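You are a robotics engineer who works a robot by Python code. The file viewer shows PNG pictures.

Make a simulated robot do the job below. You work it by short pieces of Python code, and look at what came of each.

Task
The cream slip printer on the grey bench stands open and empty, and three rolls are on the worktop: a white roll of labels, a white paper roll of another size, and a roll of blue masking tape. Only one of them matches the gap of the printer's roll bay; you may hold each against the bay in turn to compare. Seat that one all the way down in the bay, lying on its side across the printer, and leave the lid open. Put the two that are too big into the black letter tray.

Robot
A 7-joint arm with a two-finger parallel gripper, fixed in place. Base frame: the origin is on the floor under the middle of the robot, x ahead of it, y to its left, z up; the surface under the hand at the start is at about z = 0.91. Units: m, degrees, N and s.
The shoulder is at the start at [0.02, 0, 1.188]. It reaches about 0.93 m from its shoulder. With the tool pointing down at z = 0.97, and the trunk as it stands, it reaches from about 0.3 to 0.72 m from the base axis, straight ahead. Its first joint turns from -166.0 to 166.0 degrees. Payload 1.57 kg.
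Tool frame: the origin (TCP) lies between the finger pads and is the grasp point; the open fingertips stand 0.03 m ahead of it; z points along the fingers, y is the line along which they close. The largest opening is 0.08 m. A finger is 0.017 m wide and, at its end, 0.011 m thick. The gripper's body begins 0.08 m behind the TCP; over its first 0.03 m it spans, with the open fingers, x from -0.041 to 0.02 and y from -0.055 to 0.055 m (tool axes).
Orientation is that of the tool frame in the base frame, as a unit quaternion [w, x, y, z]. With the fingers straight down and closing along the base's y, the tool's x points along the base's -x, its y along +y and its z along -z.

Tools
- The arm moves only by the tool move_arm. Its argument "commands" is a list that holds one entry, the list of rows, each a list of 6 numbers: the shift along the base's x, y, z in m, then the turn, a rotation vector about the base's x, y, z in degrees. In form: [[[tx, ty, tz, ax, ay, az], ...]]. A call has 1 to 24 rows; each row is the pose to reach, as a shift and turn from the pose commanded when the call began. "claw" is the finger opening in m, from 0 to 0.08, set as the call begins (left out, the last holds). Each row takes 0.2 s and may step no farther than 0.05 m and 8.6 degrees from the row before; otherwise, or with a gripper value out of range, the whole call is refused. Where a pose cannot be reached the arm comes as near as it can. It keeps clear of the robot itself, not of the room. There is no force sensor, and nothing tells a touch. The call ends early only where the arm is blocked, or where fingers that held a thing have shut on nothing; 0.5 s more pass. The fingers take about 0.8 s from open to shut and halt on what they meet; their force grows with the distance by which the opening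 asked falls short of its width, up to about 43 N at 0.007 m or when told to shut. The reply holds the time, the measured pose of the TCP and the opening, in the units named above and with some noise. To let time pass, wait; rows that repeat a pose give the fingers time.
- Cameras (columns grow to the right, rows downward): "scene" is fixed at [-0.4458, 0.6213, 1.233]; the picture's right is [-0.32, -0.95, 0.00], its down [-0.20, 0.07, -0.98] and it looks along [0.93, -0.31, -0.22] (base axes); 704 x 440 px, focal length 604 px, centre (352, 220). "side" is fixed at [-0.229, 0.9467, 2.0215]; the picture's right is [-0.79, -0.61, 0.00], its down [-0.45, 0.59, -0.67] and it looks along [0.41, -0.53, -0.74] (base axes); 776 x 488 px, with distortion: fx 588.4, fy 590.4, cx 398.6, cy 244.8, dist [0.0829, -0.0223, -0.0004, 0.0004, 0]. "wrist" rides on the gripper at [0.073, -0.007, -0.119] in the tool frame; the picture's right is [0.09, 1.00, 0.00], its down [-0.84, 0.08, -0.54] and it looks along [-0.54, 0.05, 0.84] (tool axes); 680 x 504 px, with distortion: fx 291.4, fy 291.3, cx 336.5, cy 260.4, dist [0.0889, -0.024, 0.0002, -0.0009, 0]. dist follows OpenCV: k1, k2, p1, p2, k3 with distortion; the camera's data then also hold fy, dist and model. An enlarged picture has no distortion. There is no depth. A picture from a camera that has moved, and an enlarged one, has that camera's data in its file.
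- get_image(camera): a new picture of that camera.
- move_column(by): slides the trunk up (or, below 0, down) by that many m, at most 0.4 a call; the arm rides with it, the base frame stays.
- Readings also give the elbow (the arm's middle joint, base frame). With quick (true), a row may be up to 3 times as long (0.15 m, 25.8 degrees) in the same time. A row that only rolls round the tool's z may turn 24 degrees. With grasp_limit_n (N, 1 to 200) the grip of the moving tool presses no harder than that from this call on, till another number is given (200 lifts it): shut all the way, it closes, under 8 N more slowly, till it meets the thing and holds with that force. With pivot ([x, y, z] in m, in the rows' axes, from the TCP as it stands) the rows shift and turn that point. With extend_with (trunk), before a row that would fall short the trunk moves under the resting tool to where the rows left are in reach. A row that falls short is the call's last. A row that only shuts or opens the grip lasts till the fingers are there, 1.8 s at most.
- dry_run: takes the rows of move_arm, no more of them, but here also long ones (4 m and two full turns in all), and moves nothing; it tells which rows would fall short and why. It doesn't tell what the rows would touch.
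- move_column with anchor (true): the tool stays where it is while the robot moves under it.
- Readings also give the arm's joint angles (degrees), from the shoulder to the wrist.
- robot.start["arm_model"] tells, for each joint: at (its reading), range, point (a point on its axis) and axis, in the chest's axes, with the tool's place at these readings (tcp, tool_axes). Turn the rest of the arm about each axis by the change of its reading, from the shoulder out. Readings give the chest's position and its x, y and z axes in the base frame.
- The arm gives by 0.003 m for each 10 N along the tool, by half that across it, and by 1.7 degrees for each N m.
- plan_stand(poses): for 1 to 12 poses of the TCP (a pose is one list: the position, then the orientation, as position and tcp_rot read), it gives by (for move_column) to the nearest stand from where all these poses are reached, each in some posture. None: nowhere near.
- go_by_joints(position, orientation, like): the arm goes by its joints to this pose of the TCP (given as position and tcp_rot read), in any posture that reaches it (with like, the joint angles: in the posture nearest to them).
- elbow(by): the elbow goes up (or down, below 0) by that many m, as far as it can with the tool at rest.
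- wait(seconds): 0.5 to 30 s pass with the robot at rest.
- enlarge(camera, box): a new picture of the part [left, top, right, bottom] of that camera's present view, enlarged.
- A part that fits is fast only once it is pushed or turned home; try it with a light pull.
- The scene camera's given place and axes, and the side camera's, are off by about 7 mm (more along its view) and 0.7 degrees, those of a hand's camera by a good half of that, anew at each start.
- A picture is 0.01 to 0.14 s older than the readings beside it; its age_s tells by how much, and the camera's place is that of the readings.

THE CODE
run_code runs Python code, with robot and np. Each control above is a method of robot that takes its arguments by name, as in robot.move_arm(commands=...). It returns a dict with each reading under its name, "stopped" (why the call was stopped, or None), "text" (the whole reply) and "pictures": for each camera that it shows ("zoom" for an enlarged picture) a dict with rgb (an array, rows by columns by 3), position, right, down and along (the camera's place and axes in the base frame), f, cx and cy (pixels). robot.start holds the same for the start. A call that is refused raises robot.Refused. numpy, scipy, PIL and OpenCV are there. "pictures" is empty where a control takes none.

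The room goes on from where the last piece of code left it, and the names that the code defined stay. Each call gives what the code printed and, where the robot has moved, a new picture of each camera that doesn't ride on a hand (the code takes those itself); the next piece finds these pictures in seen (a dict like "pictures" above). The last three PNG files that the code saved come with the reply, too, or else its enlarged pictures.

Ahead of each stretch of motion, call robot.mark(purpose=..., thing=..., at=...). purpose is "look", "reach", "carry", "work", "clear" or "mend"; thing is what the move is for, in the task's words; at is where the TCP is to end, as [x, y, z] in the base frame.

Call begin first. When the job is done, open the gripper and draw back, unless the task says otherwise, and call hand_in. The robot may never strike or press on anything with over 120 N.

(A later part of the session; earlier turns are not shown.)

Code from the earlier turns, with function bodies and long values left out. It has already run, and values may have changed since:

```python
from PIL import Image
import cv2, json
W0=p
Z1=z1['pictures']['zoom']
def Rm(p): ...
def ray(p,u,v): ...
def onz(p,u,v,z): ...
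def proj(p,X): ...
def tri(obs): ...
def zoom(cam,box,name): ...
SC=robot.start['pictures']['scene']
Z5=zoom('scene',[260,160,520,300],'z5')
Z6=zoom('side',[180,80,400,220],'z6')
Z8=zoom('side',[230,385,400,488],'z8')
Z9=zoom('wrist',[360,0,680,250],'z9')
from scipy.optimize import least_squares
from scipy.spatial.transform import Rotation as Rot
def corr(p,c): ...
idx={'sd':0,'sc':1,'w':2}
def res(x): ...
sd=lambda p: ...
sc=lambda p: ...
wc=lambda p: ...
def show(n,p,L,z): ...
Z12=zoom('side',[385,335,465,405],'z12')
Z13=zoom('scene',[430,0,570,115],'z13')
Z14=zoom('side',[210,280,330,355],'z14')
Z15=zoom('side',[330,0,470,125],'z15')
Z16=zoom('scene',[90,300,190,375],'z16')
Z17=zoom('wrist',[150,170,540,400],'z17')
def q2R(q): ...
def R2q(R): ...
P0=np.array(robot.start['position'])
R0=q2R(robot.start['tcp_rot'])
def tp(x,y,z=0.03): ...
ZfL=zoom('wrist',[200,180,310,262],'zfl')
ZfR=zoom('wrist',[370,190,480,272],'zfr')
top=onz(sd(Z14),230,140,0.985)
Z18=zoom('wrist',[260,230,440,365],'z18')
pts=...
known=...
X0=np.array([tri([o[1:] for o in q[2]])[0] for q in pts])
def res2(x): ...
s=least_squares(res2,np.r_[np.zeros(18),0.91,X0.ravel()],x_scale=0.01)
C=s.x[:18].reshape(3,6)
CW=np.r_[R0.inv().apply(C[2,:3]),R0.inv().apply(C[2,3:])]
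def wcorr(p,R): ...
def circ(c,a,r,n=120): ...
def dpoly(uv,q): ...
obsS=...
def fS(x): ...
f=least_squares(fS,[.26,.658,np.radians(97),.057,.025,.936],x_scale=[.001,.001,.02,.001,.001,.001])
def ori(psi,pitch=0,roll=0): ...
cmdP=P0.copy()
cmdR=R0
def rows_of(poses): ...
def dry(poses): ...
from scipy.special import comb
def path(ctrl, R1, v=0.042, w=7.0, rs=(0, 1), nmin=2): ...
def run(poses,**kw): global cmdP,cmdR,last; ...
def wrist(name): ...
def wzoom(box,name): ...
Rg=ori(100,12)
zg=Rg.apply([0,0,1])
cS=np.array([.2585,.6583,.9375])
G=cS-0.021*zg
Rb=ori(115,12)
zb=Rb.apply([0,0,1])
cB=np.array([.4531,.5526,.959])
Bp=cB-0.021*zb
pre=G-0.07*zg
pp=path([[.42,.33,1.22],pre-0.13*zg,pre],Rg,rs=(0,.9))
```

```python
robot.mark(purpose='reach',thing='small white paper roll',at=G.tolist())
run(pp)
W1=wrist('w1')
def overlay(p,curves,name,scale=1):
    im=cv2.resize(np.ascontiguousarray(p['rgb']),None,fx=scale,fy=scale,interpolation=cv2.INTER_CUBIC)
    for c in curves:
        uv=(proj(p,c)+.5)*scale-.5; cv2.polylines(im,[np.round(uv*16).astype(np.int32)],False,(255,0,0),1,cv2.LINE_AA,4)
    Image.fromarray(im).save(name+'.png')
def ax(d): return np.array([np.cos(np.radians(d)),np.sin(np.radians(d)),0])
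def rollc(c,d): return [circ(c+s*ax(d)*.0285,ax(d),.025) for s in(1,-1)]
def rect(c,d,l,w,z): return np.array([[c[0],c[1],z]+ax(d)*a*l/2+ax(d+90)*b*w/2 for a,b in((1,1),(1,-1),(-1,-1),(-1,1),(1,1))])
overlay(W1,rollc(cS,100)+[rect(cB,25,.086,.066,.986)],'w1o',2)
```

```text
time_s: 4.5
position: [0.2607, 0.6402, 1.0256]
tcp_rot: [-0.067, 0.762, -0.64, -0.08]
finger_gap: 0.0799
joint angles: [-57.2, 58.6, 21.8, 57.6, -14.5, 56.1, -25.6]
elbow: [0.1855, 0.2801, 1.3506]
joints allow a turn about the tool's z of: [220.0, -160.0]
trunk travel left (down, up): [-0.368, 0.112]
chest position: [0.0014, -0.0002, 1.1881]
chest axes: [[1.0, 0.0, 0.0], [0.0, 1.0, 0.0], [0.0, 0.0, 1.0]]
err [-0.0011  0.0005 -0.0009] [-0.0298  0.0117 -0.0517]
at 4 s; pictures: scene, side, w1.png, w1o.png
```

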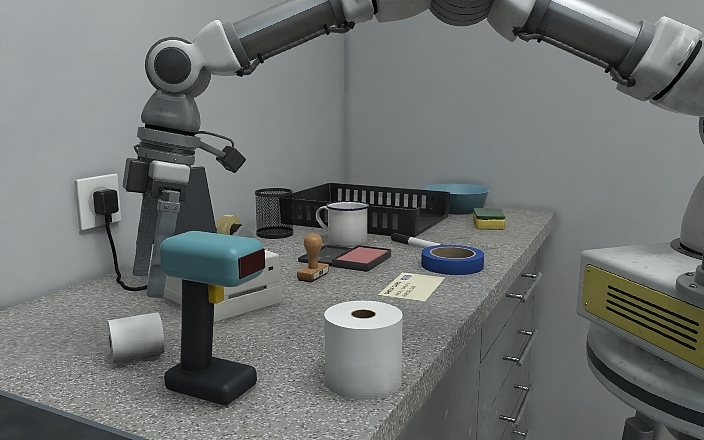

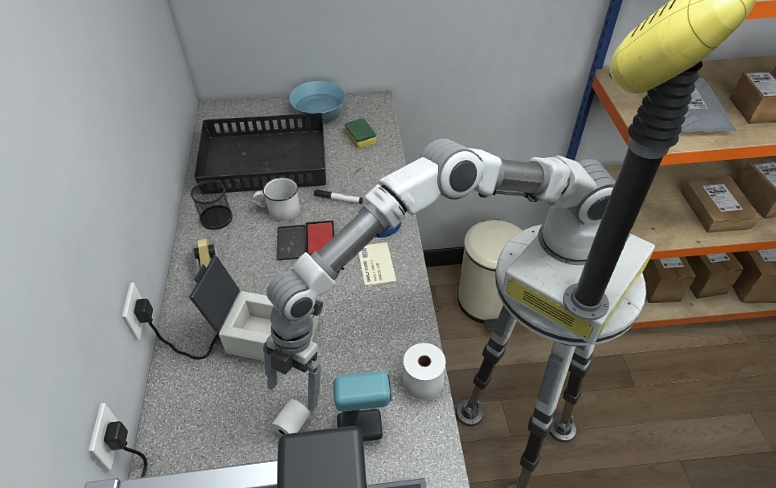

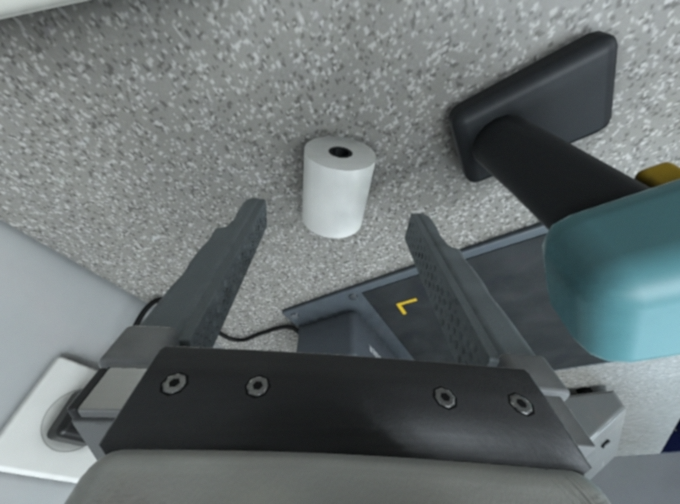

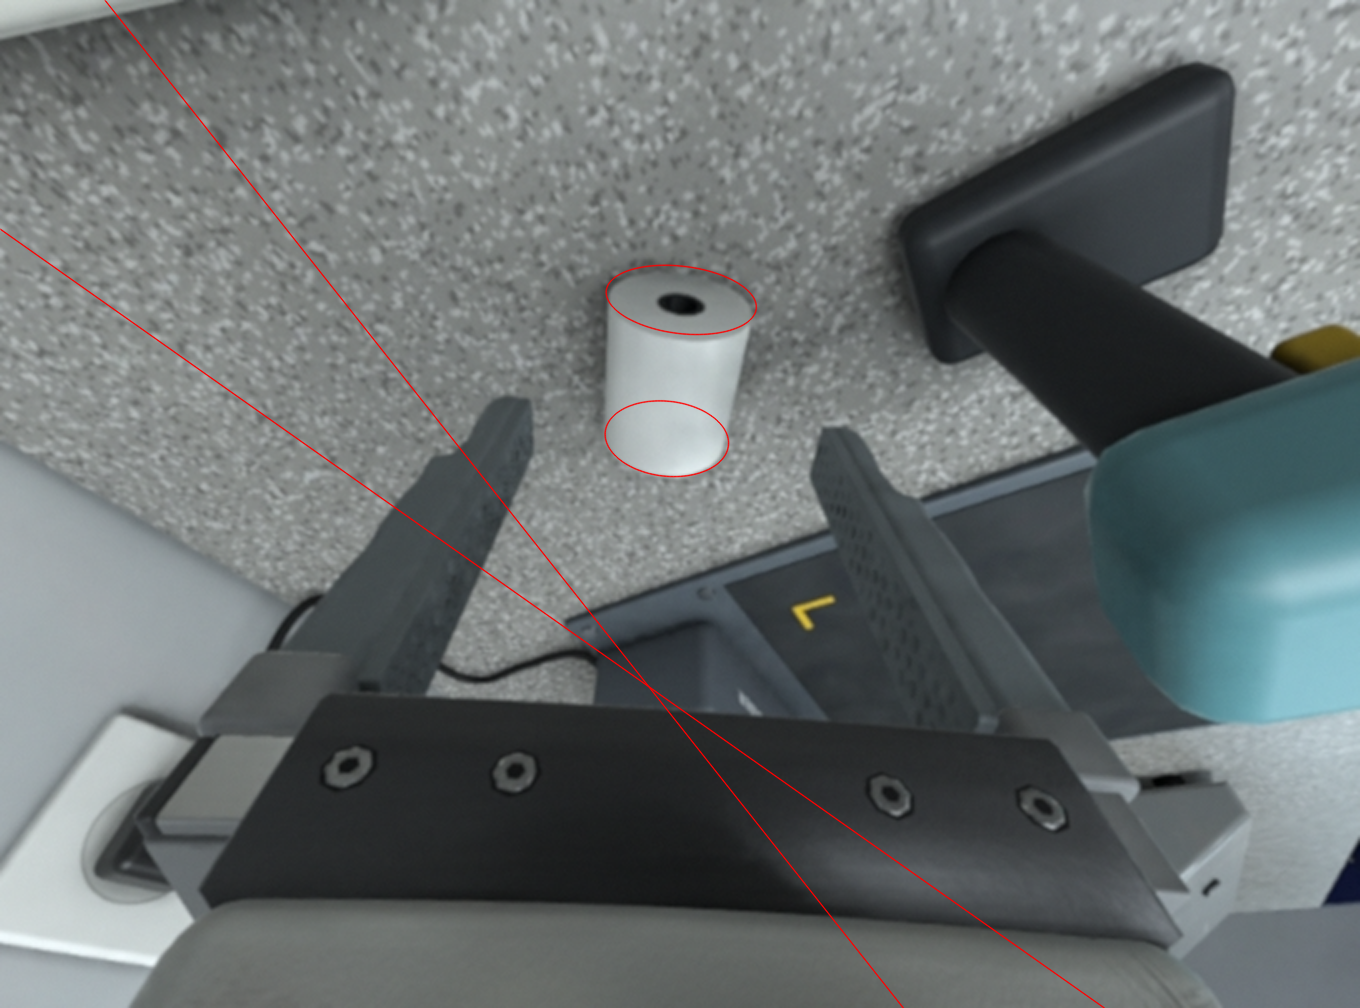

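```python
cS=np.array([.259,.6588,.937]); G=cS-0.021*zg
run(path([G],Rg,v=0.03))
run([(G,Rg)],claw=0.0,grasp_limit_n=30)
W2=wrist('w2'); overlay(W2,rollc(cS,100),'w2o',2)
```

```text
time_s: 5.7
position: [0.2612, 0.6547, 0.9565]
tcp_rot: [-0.068, 0.761, -0.64, -0.08]
finger_gap: 0.0799
joint angles: [-59.0, 66.9, 20.7, 52.7, -15.4, 52.5, -25.8]
elbow: [0.1874, 0.3033, 1.2977]
joints allow a turn about the tool's z of: [220.0, -160.0]
trunk travel left (down, up): [-0.368, 0.112]
chest position: [0.0014, -0.0003, 1.1881]
chest axes: [[1.0, 0.0, 0.0], [0.0, 1.0, 0.0001], [0.0, -0.0001, 1.0]]
err [ 0.0014  0.0002 -0.001 ] [ 0.0652 -0.0524 -0.1342]
time_s: 7.1
position: [0.2613, 0.6547, 0.956]
tcp_rot: [-0.068, 0.761, -0.64, -0.08]
finger_gap: 0.0487
joint angles: [-59.0, 66.9, 20.7, 52.7, -15.4, 52.4, -25.8]
elbow: [0.1874, 0.3033, 1.2977]
joints allow a turn about the tool's z of: [220.0, -160.0]
trunk travel left (down, up): [-0.368, 0.112]
chest position: [0.0014, -0.0002, 1.1881]
chest axes: [[1.0, 0.0, 0.0], [0.0, 1.0, 0.0], [0.0, 0.0, 1.0]]
err [ 0.0015  0.0002 -0.0015] [ 0.0652 -0.0524 -0.1342]
at 7 s; pictures: scene, side, w2.png, w2o.png
```

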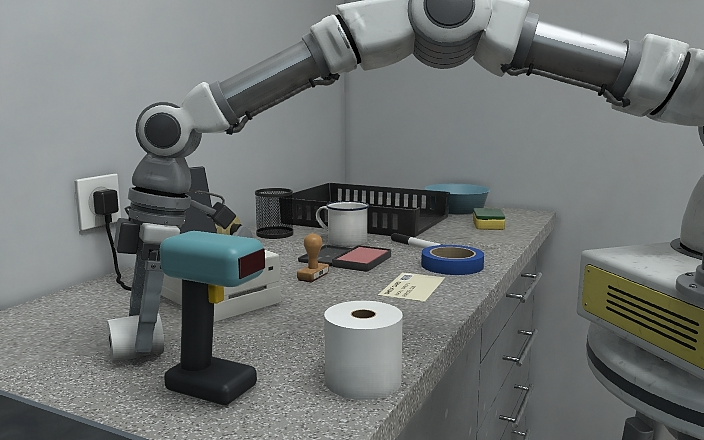

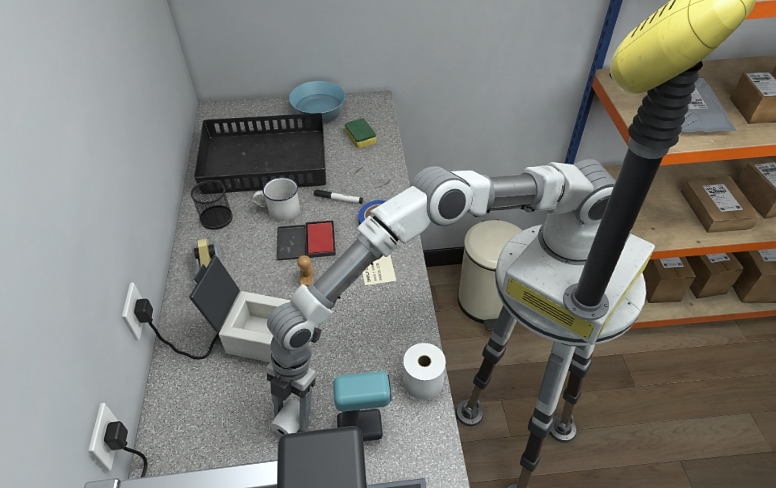

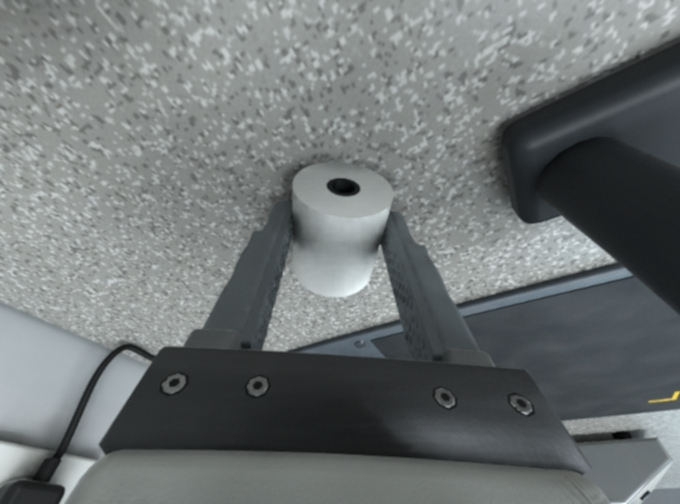

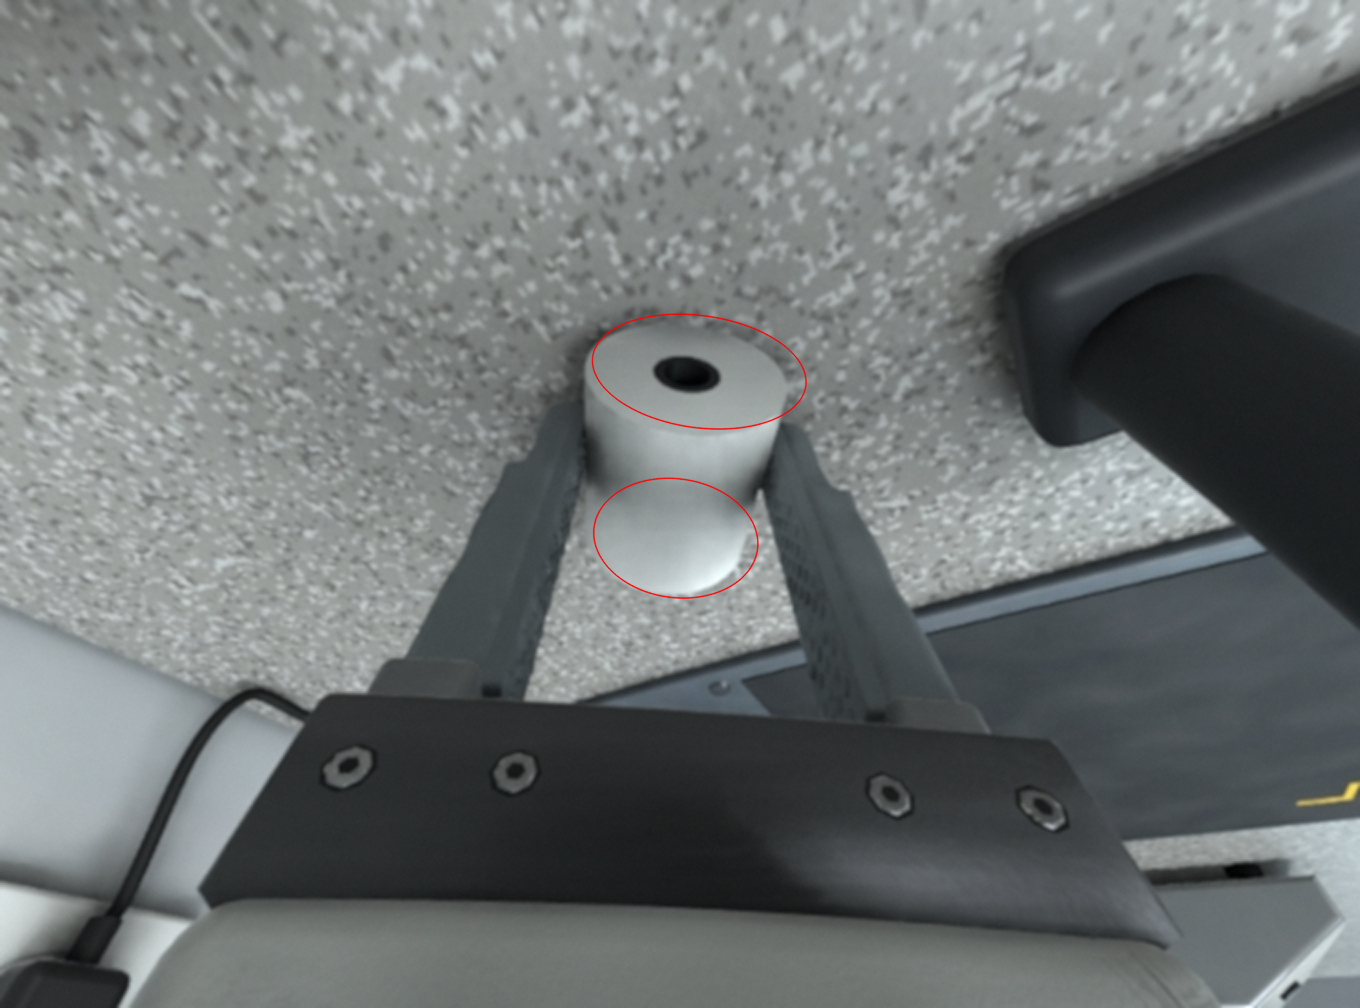

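```python
robot.mark(purpose='carry',thing='small white paper roll, to the printer roll bay',at=Bp.tolist())
above=np.array([Bp[0],Bp[1],1.05])
pp=path([G+[0,-.015,.15],above+[-.03,.015,.07],above],Rb,rs=(.15,.9))
for P,R in pp: print(P)
run(pp)
W3=wrist('w3')
def held(): return np.array(last['position'])+0.021*cmdR.apply([0,0,1])
Z20=sd(zoom('side',[210,270,330,355],'z20'))
overlay(W3,rollc(held(),115)+[rect(cB,25,.086,.066,.986),rect(cB,25,.086,.066,.934)],'w3o',2)
```

```text
[0.26   0.6535 0.9666]
[0.2632 0.6494 0.9932]
[0.2762 0.6398 1.0296]
[0.2988 0.6264 1.0594]
[0.329  0.6103 1.0798]
[0.3634 0.593  1.0899]
[0.3991 0.5755 1.0893]
[0.4329 0.5593 1.0761]
[0.4508 0.5507 1.0578]
[0.4549 0.5486 1.05  ]
STOPPED stopped in row 7: the held thing left the tool; the commanded pose is now the measured one
time_s: 10.2
position: [0.3939, 0.581, 1.0888]
tcp_rot: [-0.058, 0.823, -0.558, -0.088]
finger_gap: 0.0001
joint angles: [-44.6, 60.6, 26.4, 43.1, -13.5, 72.2, -51.4]
elbow: [0.2452, 0.2417, 1.3426]
joints allow a turn about the tool's z of: [240.0, -130.0]
trunk travel left (down, up): [-0.368, 0.112]
chest position: [0.0014, -0.0002, 1.1881]
chest axes: [[1.0, 0.0, 0.0], [0.0, 1.0, 0.0], [0.0, 0.0, 1.0]]
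stopped in row 7: the held thing left the tool; the commanded pose is now the measured one
err [-0.061   0.0324  0.0388] [ 0.0295  0.1838 -3.2586]
at 10 s; pictures: scene, side, w3.png, z20.png, w3o.png
```

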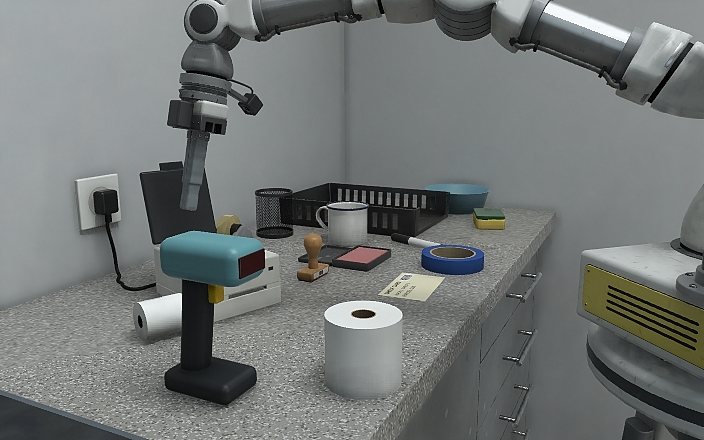

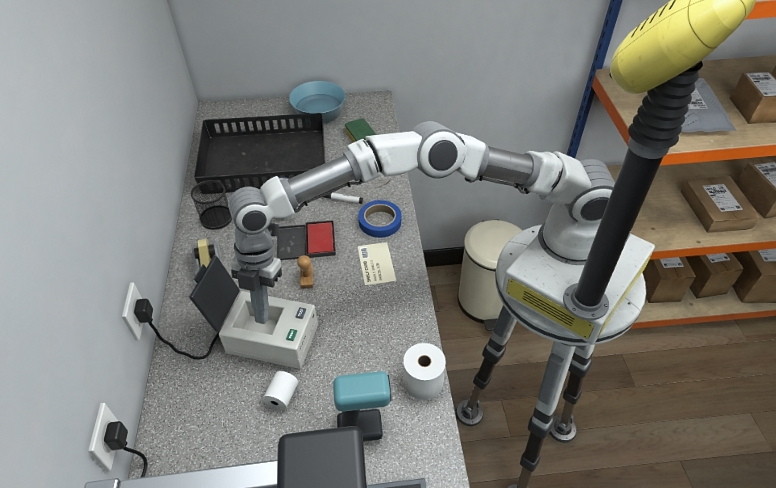

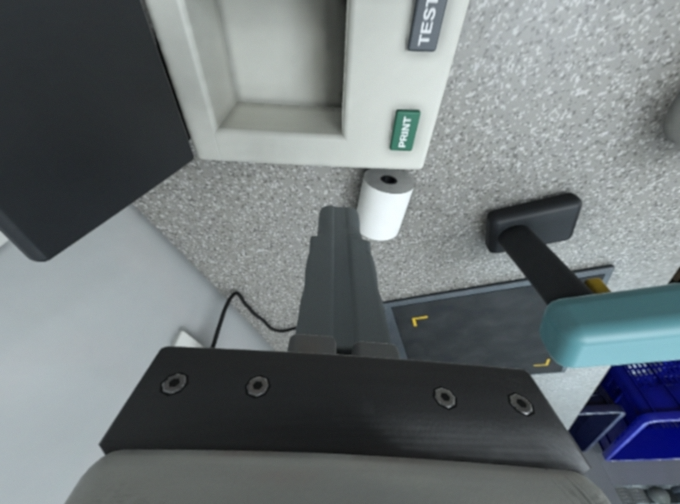

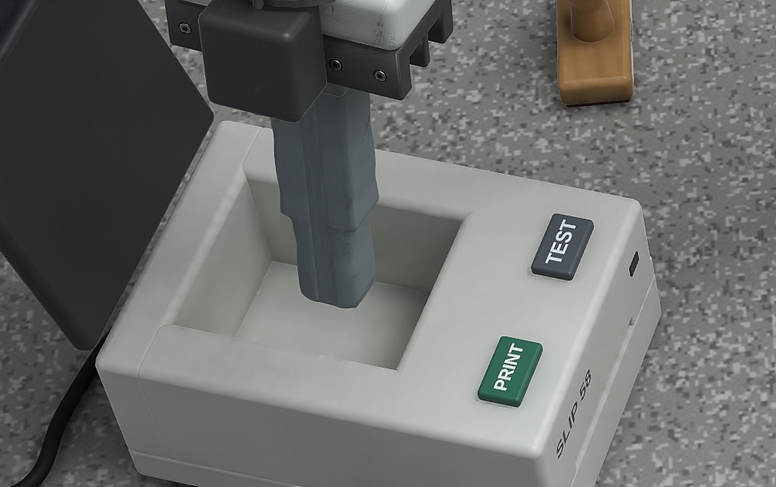

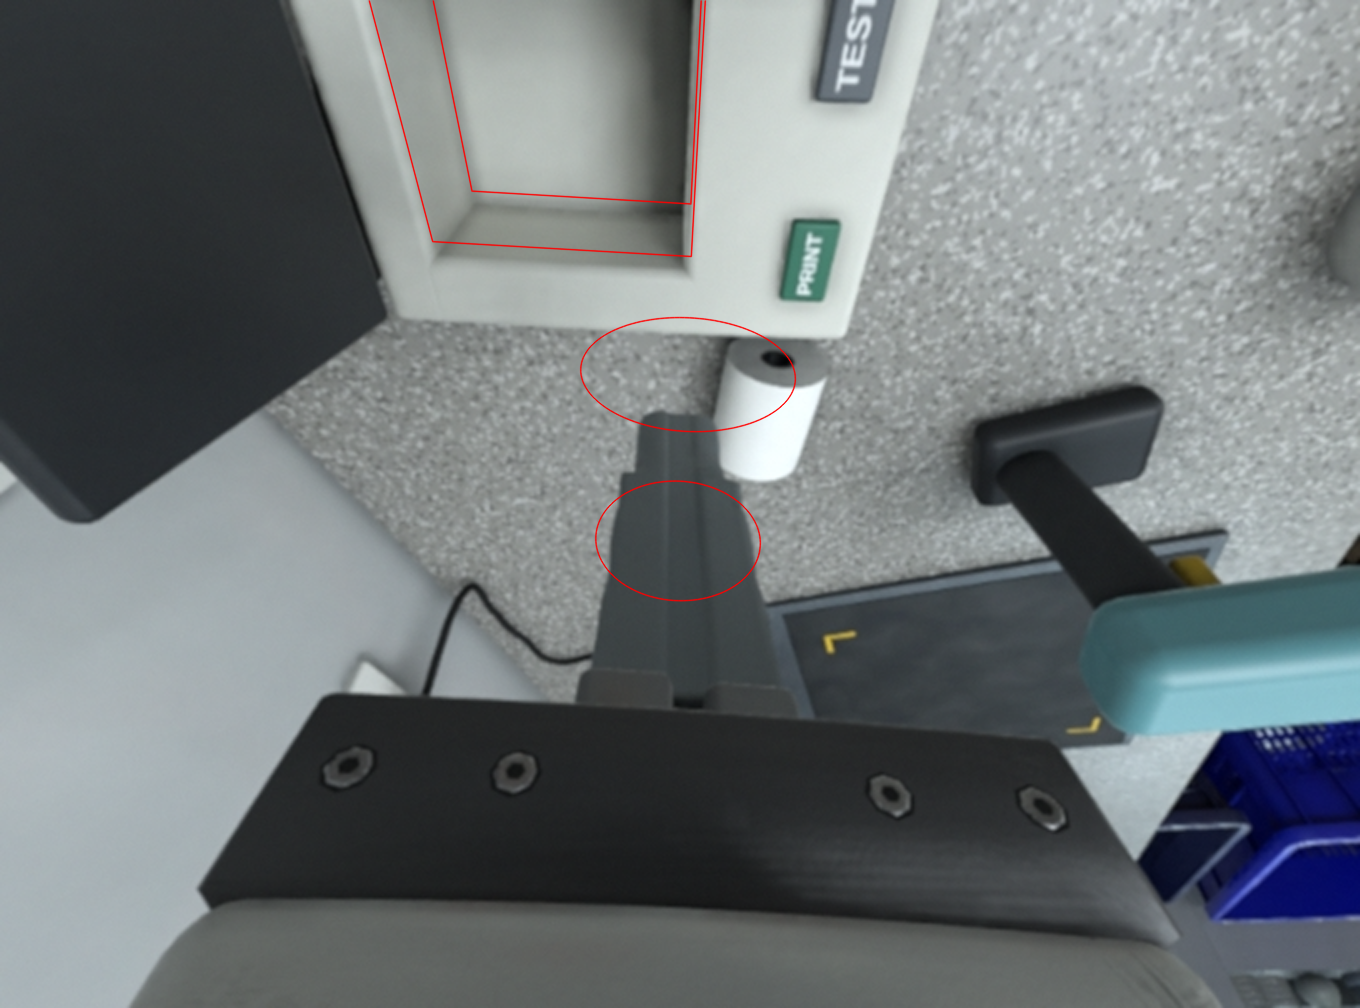

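```python
def sync():
    global cmdP,cmdR
    cmdP=np.array(last['position']); cmdR=q2R(last['tcp_rot'])
sync()
Z21r=zoom('wrist',[170,0,490,240],'z21')
Z22r=zoom('side',[235,345,345,420],'z22')
Z23r=zoom('scene',[110,270,220,350],'z23')
R21=cmdR
Z20r=robot.enlarge(camera='side',box=[210,270,330,355])['pictures']['zoom']
```

```text
at 10 s; pictures: z21.png, z22.png, z23.png
```

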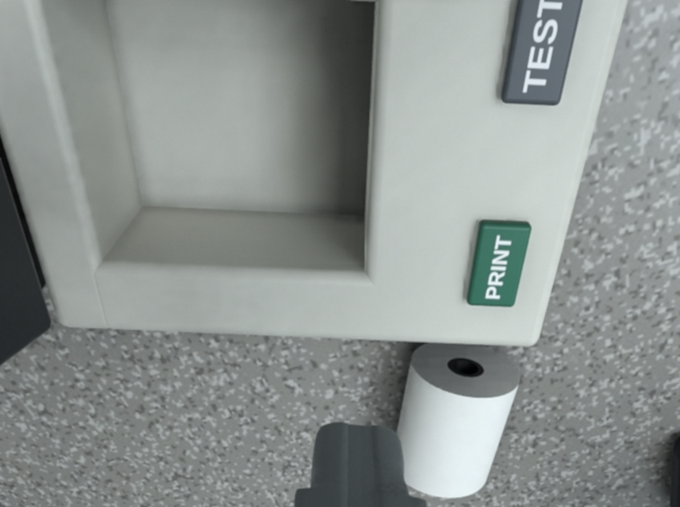

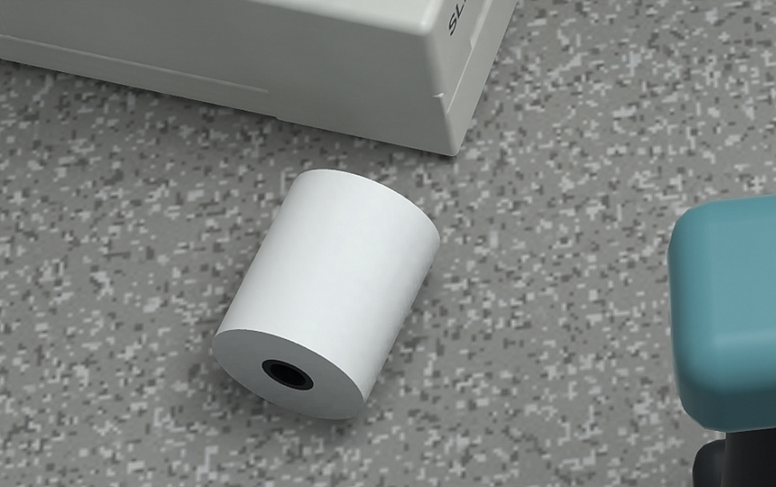

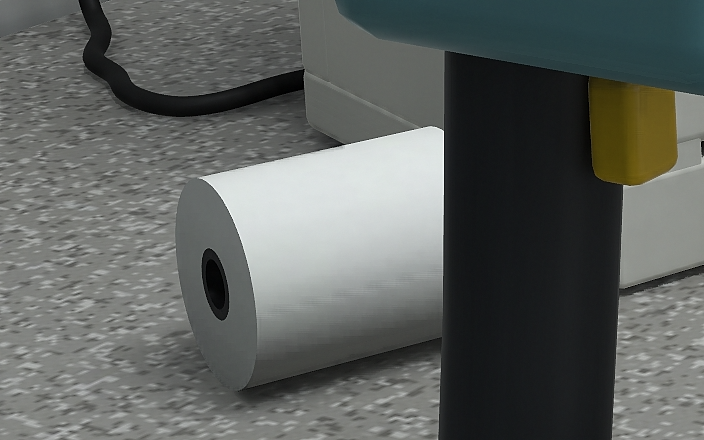

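```python
for p in (Z9,Z18,ZfL,ZfR,Z17,W0): p['R']=R0
Z21r['R']=R21
def cc(c,p,C):
    if c=='w': R=p['R']; return corr(p,np.r_[R.apply(C[2,:3]),R.apply(C[2,3:])])
    return corr(p,C[idx[c]])
pts2=pts+[('print',False,[('sd',Z20r,510,369),('w',Z21r,500,266)]),
 ('bayfrontL',False,[('sd',Z20r,398,371),('w',Z21r,369,277)]),
 ('testc',False,[('sd',Z20r,551,272),('w',Z21r,532,102)]),
 ('lidtop',False,[('sd',Z1,143,197),('sc',SC,140,172)])]
P21=cmdP.copy()
known2=known+[('sd',Z20r,317,302,P21+R21.apply([-.0085,0,.03]))]
obsS=[('sc',Z23r,1,[(196,177),(225,205),(250,268),(257,330),(241,390),(200,350),(176,240),(181,195)]),('sc',Z23r,-1,[(430,126)]),
      ('sd',Z22r,1,[(213,348),(240,329),(300,345),(350,378),(364,404),(335,419),(270,403),(230,374)]),('sd',Z22r,-1,[(296,180),(322,169),(375,181),(420,209),(439,240)]),
      ('w',Z21r,-1,[(411,361),(430,384),(480,398),(519,378)]),('w',Z21r,1,[(415,490),(445,498),(475,493)])]
X0=np.array([tri([o[1:] for o in q[2]])[0] for q in pts2])
def res3(x):
    C=x[:18].reshape(3,6); zt=x[18]; S=x[19:24]; X=x[24:].reshape(-1,3); r=[]
    for q,P in zip(pts2,X):
        for c,p,u,v in q[2]: r+=list((proj(cc(c,p,C),P)[0]-[u,v])/1.5)
        if q[1]: r.append((P[2]-zt)/0.001)
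    for i,s in enumerate([1,1,.55]): r+=list(C[i,:3]/(0.006*s))+list(C[i,3:]/np.radians(0.5*s))
    r.append((zt-0.91)/0.004)
    for c,p,u,v,P in known2: r+=list((proj(cc(c,p,C),P)[0]-[u,v])/(5 if c=='w' else 3))
    c0=np.array([S[0],S[1],zt+S[4]]);a=ax(np.degrees(S[2]))
    for c,p,sg,L in obsS:
        uv=proj(cc(c,p,C),circ(c0+sg*a*S[3]/2,a,S[4])); r+=[dpoly(uv,np.array(q))/2 for q in L]
    for c,p,sg,u,v in[('sc',Z23r,1,215.5,284.5),('sd',Z22r,1,288,374),('w',Z21r,-1,465,367.5)]:
        r+=list((proj(cc(c,p,C),c0+sg*a*S[3]/2)[0]-[u,v])/1.0)
    return np.array(r)
s=least_squares(res3,np.r_[C[:2].ravel(),CW,0.911,.31,.635,np.radians(112),.057,.025,X0.ravel()],x_scale=0.01,max_nfev=40)
C3=s.x[:18].reshape(3,6);print(C3[:,:3],np.degrees(C3[:,3:]),s.x[18],s.cost,'roll',s.x[19:24],np.degrees(s.x[21]))
for q,P in zip(pts2,s.x[24:].reshape(-1,3)): print(q[0],P,[np.round(proj(cc(c,p,C3),P)[0]-[u,v],1).tolist() for c,p,u,v in q[2]])
print([np.round(proj(cc(c,p,C3),P)[0]-[u,v],1).tolist() for c,p,u,v,P in known2])
```

```text
[[ 0.0002 -0.0009 -0.0083]
 [-0.0177  0.0149 -0.0057]
 [-0.0016 -0.0016 -0.0025]] [[-0.0438 -0.0245  0.2826]
 [-0.1103  0.0675 -0.122 ]
 [-0.0743 -0.2575 -0.1955]] 0.908931623568394 37.132414924207694 roll [0.3195 0.6315 1.941  0.0571 0.0248] 111.2136868557361
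card1 [0.4686 0.2253 0.9089] [[-0.8, 0.1], [0.7, -0.0], [0.1, -0.2]]
card2 [0.4188 0.1681 0.9091] [[-0.5, -0.7], [-0.2, 0.6], [-0.1, -0.5]]
card3 [0.3225 0.2515 0.9094] [[-0.0, -0.5], [-0.2, 1.0]]
card4 [0.373  0.3092 0.9089] [[-0.0, -0.5], [-1.0, -0.1], [-0.5, -0.7]]
red1 [0.6113 0.2557 0.9215] [[-0.1, 0.5], [0.2, -0.3], [-0.1, 0.2]]
red2 [0.5673 0.2115 0.9217] [[-0.1, -0.7], [0.2, 0.6], [0.4, -0.0]]
red3 [0.4972 0.282  0.9228] [[0.1, -1.6], [-0.5, 1.3], [0.4, -0.2]]
red4 [0.5413 0.3252 0.9227] [[1.9, -0.8], [-2.0, 0.3], [-0.2, 0.4]]
knob [0.4956 0.3796 0.9704] [[0.1, 1.2], [0.1, -1.1], [-0.4, 0.1]]
big [0.1124 0.427  0.9884] [[0.3, -0.3], [-0.2, 0.1]]
trayFLtop [1.1088 0.1662 0.9689] [[0.4, -0.4], [-0.6, 0.3]]
mug [0.7041 0.248  0.9856] [[0.2, -0.2], [-0.2, 0.1]]
prFt [0.3815 0.4619 0.9865] [[-0.3, 0.4], [0.4, -0.2]]
trayNRtop [0.6818 0.1075 0.9725] [[0.3, 0.2], [0.0, 0.2]]
trayNRbot [0.6859 0.1077 0.9097] [[-0.4, 2.0], [-0.8, 0.2]]
trayFRtop [ 0.8588 -0.07    0.9718] [[0.1, 0.6], [1.0, 0.2], [0.3, 0.6]]
print [0.3641 0.5466 0.9903] [[-0.2, 0.0], [0.1, -0.1]]
bayfrontL [0.3978 0.5702 0.9856] [[-0.1, 0.0], [0.1, -0.0]]
testc [0.3823 0.5077 0.9906] [[-1.0, 0.3], [0.6, -0.2]]
lidtop [0.5179 0.6475 1.0977] [[0.0, -0.0], [-0.0, 0.0]]
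[[1.4, -1.7], [1.7, 3.1], [-5.4, -5.4], [-5.7, 3.5], [3.6, -2.3], [-0.3, -2.5], [0.7, -3.5], [2.4, -1.9], [-2.1, -1.5], [-1.0, -0.6], [12.1, 6.0]]
at 10 s; pictures: none, as the robot has not moved
```

```python
known2=known+[('sd',Z20r,326,304,P21+R21.apply([-.0085,0,.03]))]
s=least_squares(res3,s.x,x_scale=0.01,max_nfev=30)
C3=s.x[:18].reshape(3,6);print(C3[:,:3],np.degrees(C3[:,3:]),s.x[18],s.cost,'roll',s.x[19:24],np.degrees(s.x[21]))
C=C3.copy(); CW=C3[2].copy(); ZT=s.x[18]
wc=lambda p:cc('w',p,C3)
def ontool(p,u,v,P,R,axis,val):
    o=R.inv().apply(p['position']-P); d=R.inv().apply(ray(p,u,v)); return o+d*(val-o[axis])/d[axis]
Z=wc(Z21r)
print('closed fingers',[ontool(Z,u,v,P21,R21,0,.006) for u,v in[(312,470),(404,470),(295,492),(425,500)]])
print([ontool(W3,u,v,P21,R21,0,.006) for u,v in[(304,290),(380,290),(297,330),(387,335)]])
show('bay top w',Z,[(102,263),(364,272),(375,3),(47,0)],0.9835)
for z in (.935,.93,.925): show('bay floor w',Z,[(141,207),(364,217),(101,0)],z)
show('bay sd',sd(Z14),[(229,138),(475,186),(400,354),(140,303)],0.9835)
for z in(0.935,0.93,0.925): print(z,onz(sd(Z14),257,231,z))
im=Image.fromarray(W2['rgb'][140:380,180:500]).resize((1280,960),Image.BICUBIC); im.save('w2c.png')
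```

```text
[[ 0.0023  0.0002 -0.0068]
 [-0.0174  0.0154 -0.0047]
 [-0.0017 -0.0016 -0.0023]] [[-0.0597  0.065   0.2377]
 [-0.1057  0.1187 -0.1534]
 [-0.0548 -0.2614 -0.1618]] 0.9090042082669374 27.468361704060058 roll [0.3199 0.6317 1.938  0.0571 0.0248] 111.03649502356471
closed fingers [array([ 0.006 , -0.0122,  0.0106]), array([0.006 , 0.0095, 0.0147]), array([ 0.006 , -0.0152, -0.0004]), array([0.006 , 0.0132, 0.0008])]
[array([ 0.006 , -0.0143, -0.0392]), array([ 0.006 ,  0.0134, -0.036 ]), array([ 0.006 , -0.0146, -0.0582]), array([ 0.006 ,  0.0127, -0.0577])]
bay top w 
 [[0.4766 0.607  0.9835]
 [0.3997 0.5704 0.9835]
 [0.4284 0.5098 0.9835]
 [0.5022 0.5469 0.9835]] [0.0852 0.0671 0.0826 0.0653] [-154.5437  -64.6268   26.6904  113.1285] mean [0.4517 0.5585 0.9835]
bay floor w 
 [[0.4766 0.605  0.935 ]
 [0.4003 0.5696 0.935 ]
 [0.5022 0.5512 0.935 ]] [0.0841 0.1035 0.0596] [-155.0729  -10.2058  115.4021] mean [0.4597 0.5753 0.935 ]
bay floor w 
 [[0.4774 0.6072 0.93  ]
 [0.3996 0.571  0.93  ]
 [0.5034 0.5523 0.93  ]] [0.0858 0.1055 0.0607] [-155.0729  -10.2058  115.4021] mean [0.4601 0.5768 0.93  ]
bay floor w 
 [[0.4781 0.6093 0.925 ]
 [0.3989 0.5725 0.925 ]
 [0.5047 0.5534 0.925 ]] [0.0874 0.1075 0.0619] [-155.0729  -10.2058  115.4021] mean [0.4606 0.5784 0.925 ]
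bay sd 
 [[0.5069 0.5444 0.9835]
 [0.4284 0.5077 0.9835]
 [0.3999 0.5689 0.9835]
 [0.4798 0.6069 0.9835]] [0.0867 0.0675 0.0885 0.0681] [-154.9584  114.9908   25.4378  -66.5254] mean [0.4538 0.557  0.9835]
0.935 [0.5042 0.5464 0.935 ]
0.93 [0.5076 0.5446 0.93  ]
0.925 [0.5109 0.5427 0.925 ]
at 10 s; pictures: w2c.png
```

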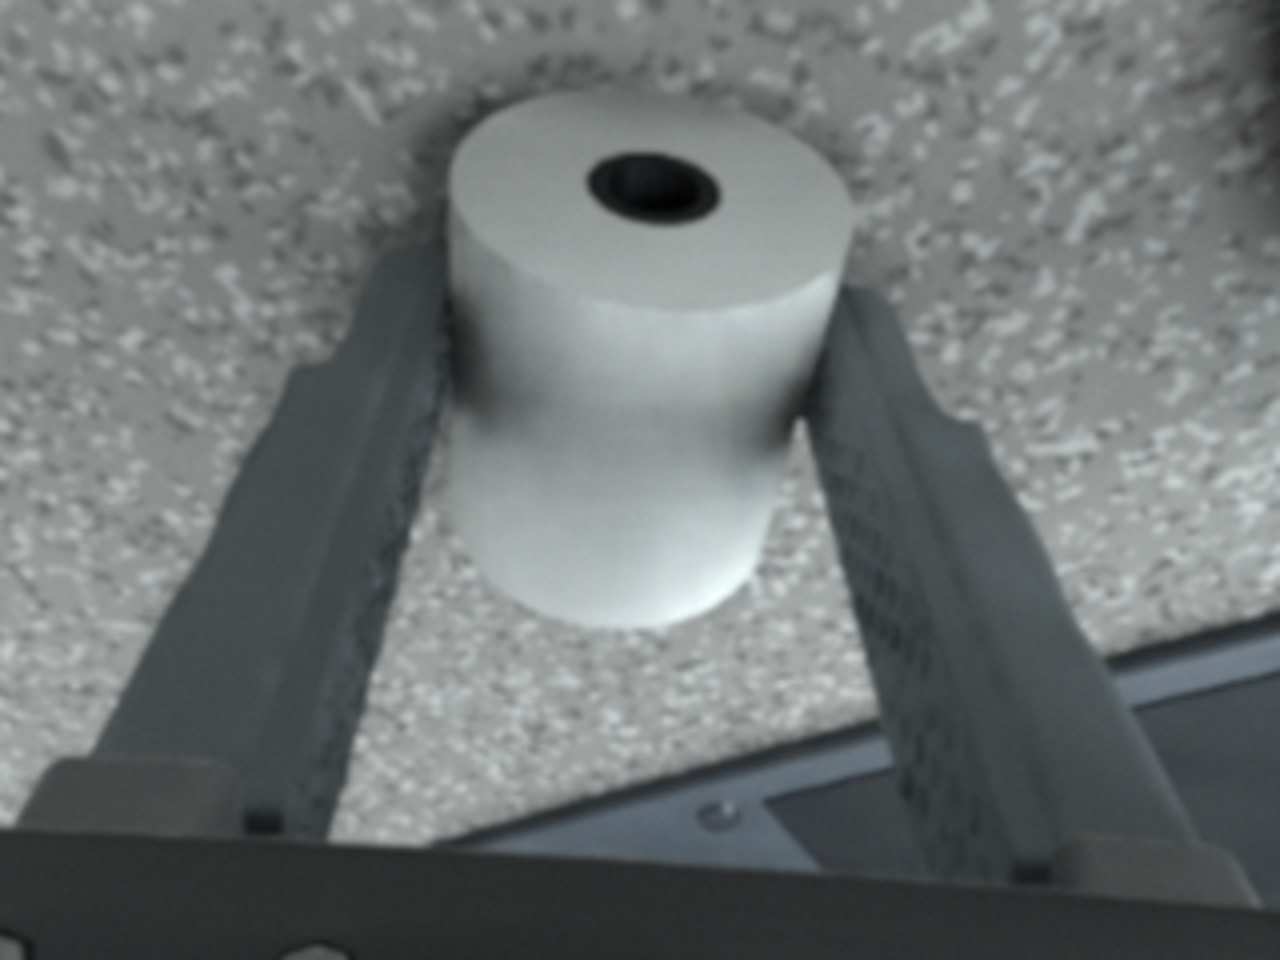

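```python
cS=np.array([.3199,.6317,.934]); Rg=ori(111,12); zg=Rg.apply([0,0,1]); G=cS-0.0125*zg
robot.mark(purpose='mend',thing='small white paper roll that slipped, grip it deeper',at=G.tolist())
pp=path([G-0.15*zg,G-0.10*zg,G],Rg,v=0.035,rs=(0,.6))
for P,R in pp: print(P)
run(pp,claw=0.078)
W4=wrist('w4'); overlay(W4,rollc(cS,111),'w4o',2)
Z24=sc(zoom('scene',[110,270,220,350],'z24'))
```

```text
[0.3869 0.5832 1.089 ]
[0.3662 0.5904 1.086 ]
[0.3427 0.6012 1.0673]
[0.3315 0.6099 1.0381]
[0.3262 0.617  1.0069]
[0.3231 0.6235 0.9751]
[0.3214 0.6278 0.9535]
[0.3208 0.6293 0.9462]
time_s: 12.2
position: [0.3216, 0.6303, 0.9474]
tcp_rot: [-0.059, 0.82, -0.562, -0.087]
finger_gap: 0.0779
joint angles: [-52.1, 70.3, 23.9, 48.0, -15.4, 56.6, -44.2]
elbow: [0.2266, 0.2867, 1.2807]
joints allow a turn about the tool's z of: [240.0, -140.0]
trunk travel left (down, up): [-0.368, 0.112]
chest position: [0.0014, -0.0002, 1.1881]
chest axes: [[1.0, 0.0, 0.0001], [0.0, 1.0, 0.0], [-0.0001, 0.0, 1.0]]
err [0.0008 0.001  0.0012] [0.0462 0.081  0.1554]
at 12 s; pictures: scene, side, w4.png, w4o.png, z24.png
```

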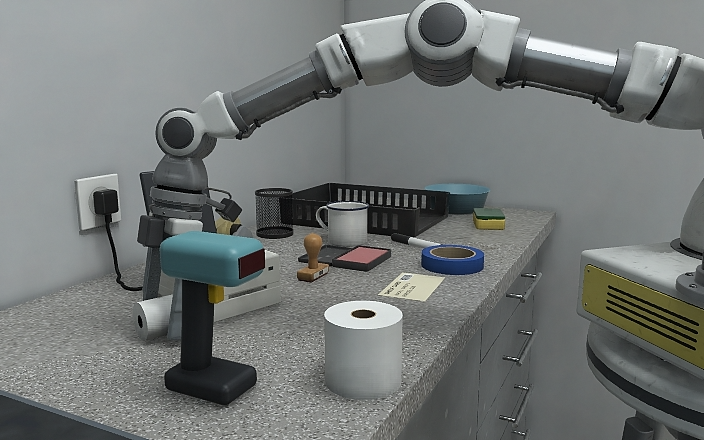

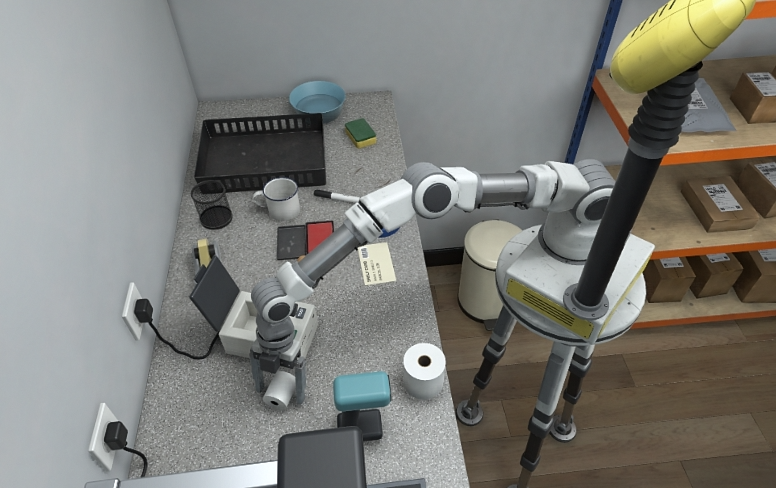

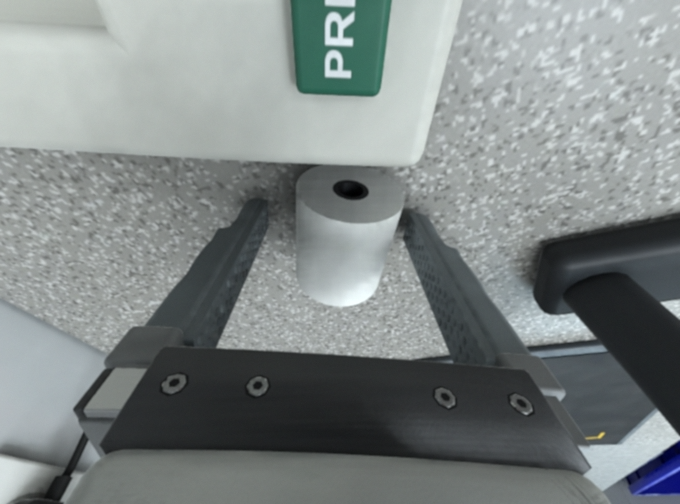

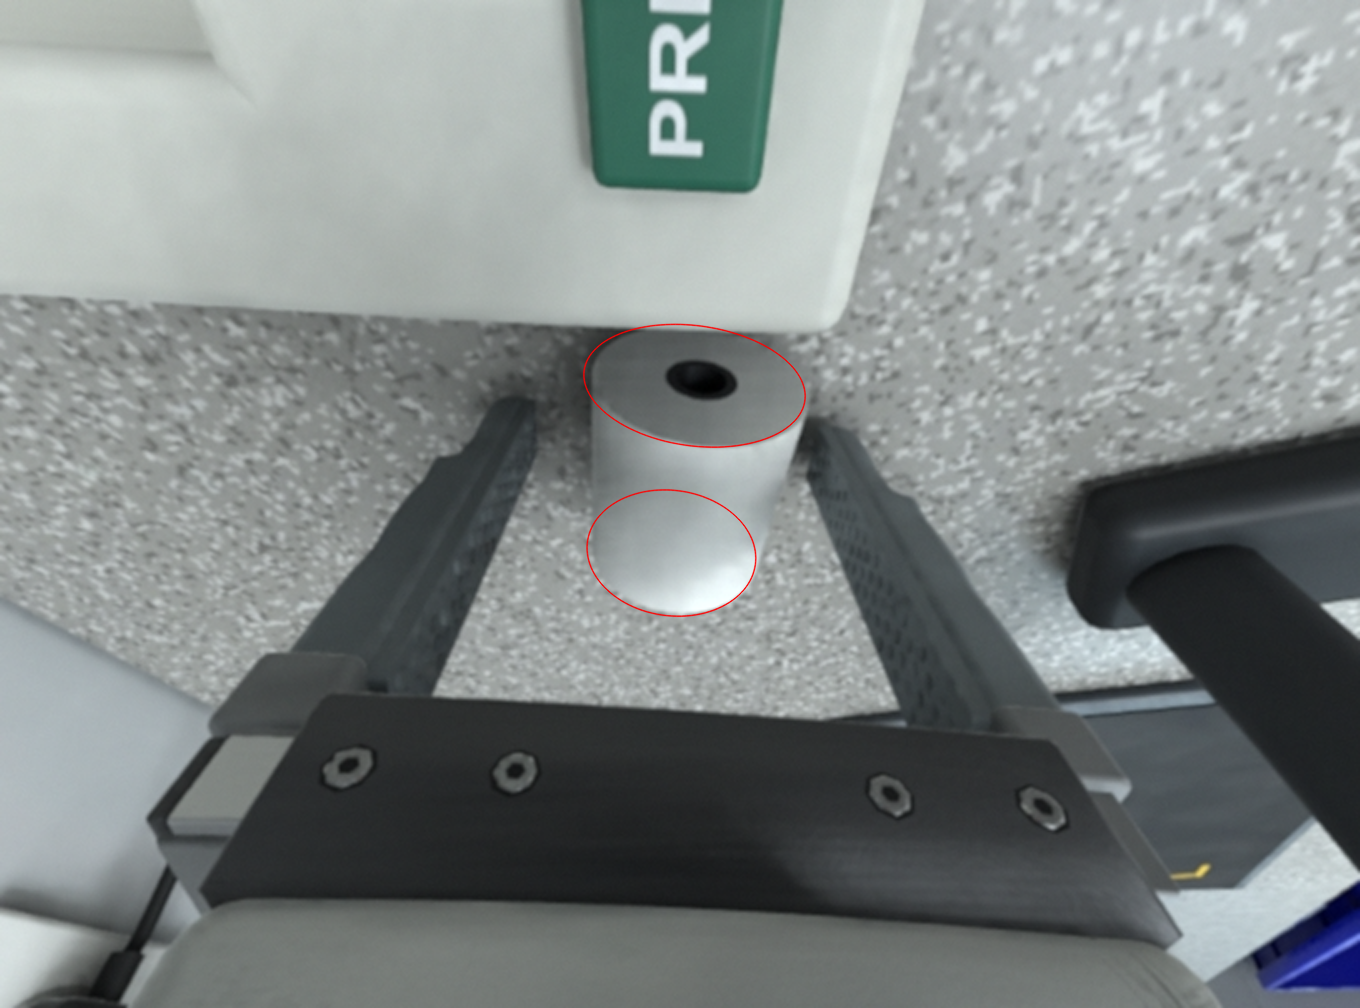

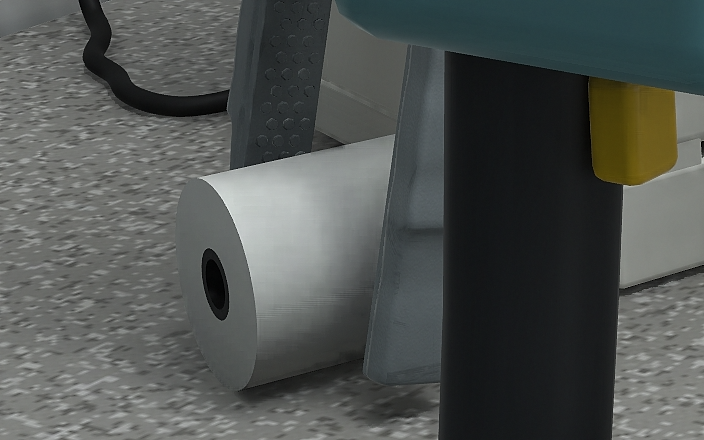

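```python
G=G+np.array([-.0015,-.0005,-.003])
run([(G,Rg)],claw=0.0,grasp_limit_n=22)
Gm=np.array(last['position'])
def core_px(p,box):
    g=p['rgb'][box[1]:box[3],box[0]:box[2]].mean(2); m=g<60; n,l,st,ce=cv2.connectedComponentsWithStats(m.astype(np.uint8)); i=1+np.argmax(st[1:,4]); return ce[i]+box[:2],st[i,4]
W5=wrist('w5'); print(core_px(W5,[315,170,375,215]))
```

```text
time_s: 13.5
position: [0.3212, 0.6291, 0.9435]
tcp_rot: [-0.059, 0.818, -0.565, -0.087]
finger_gap: 0.0495
joint angles: [-52.2, 70.4, 23.7, 48.5, -15.4, 55.9, -43.8]
elbow: [0.2229, 0.2843, 1.277]
joints allow a turn about the tool's z of: [240.0, -140.0]
trunk travel left (down, up): [-0.368, 0.112]
chest position: [0.0014, -0.0002, 1.1881]
chest axes: [[1.0, 0.0, 0.0], [0.0, 1.0, 0.0], [0.0, 0.0, 1.0]]
err [0.0019 0.0003 0.0003] [ 0.0301  0.1211 -0.2556]
(array([343.5338, 192.0445]), np.int32(562))
at 14 s; pictures: scene, side, w5.png
```

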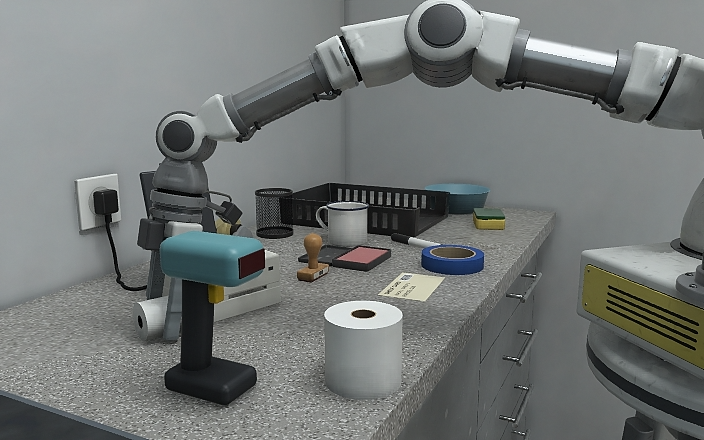

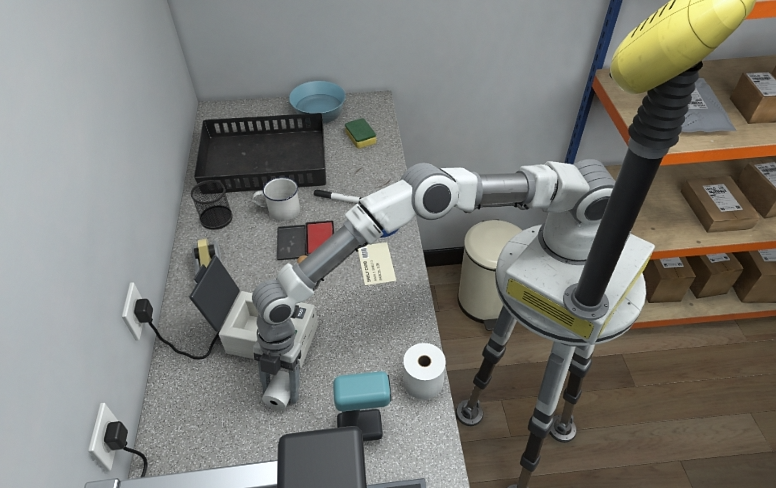

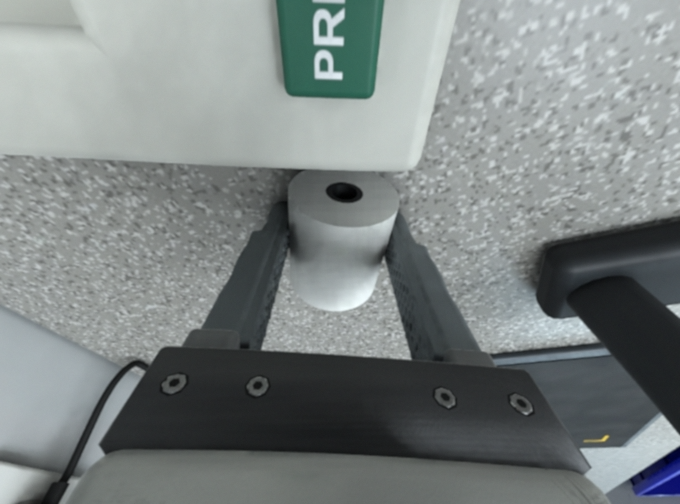

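```python
cB=np.array([.4522,.558,.956]); Bp=cB-0.010*zb
robot.mark(purpose='carry',thing='small white paper roll, to the printer roll bay',at=Bp.tolist())
run(path([G+[0,0,.03]],Rg,v=0.02))
W6=wrist('w6'); print(core_px(W6,[315,170,375,215]))
```

```text
time_s: 14.4
position: [0.3217, 0.6285, 0.9728]
tcp_rot: [-0.059, 0.818, -0.565, -0.087]
finger_gap: 0.0485
joint angles: [-52.1, 67.9, 24.0, 48.6, -15.1, 58.3, -43.5]
elbow: [0.2223, 0.2828, 1.2914]
joints allow a turn about the tool's z of: [240.0, -140.0]
trunk travel left (down, up): [-0.368, 0.112]
chest position: [0.0015, -0.0001, 1.1881]
chest axes: [[1.0, 0.0, -0.0001], [0.0, 1.0, -0.0001], [0.0001, 0.0001, 1.0]]
err [ 0.0024 -0.0003 -0.0004] [ 0.0301  0.1211 -0.2556]
(array([343.7519, 192.1157]), np.int32(536))
at 14 s; pictures: scene, side, w6.png
```

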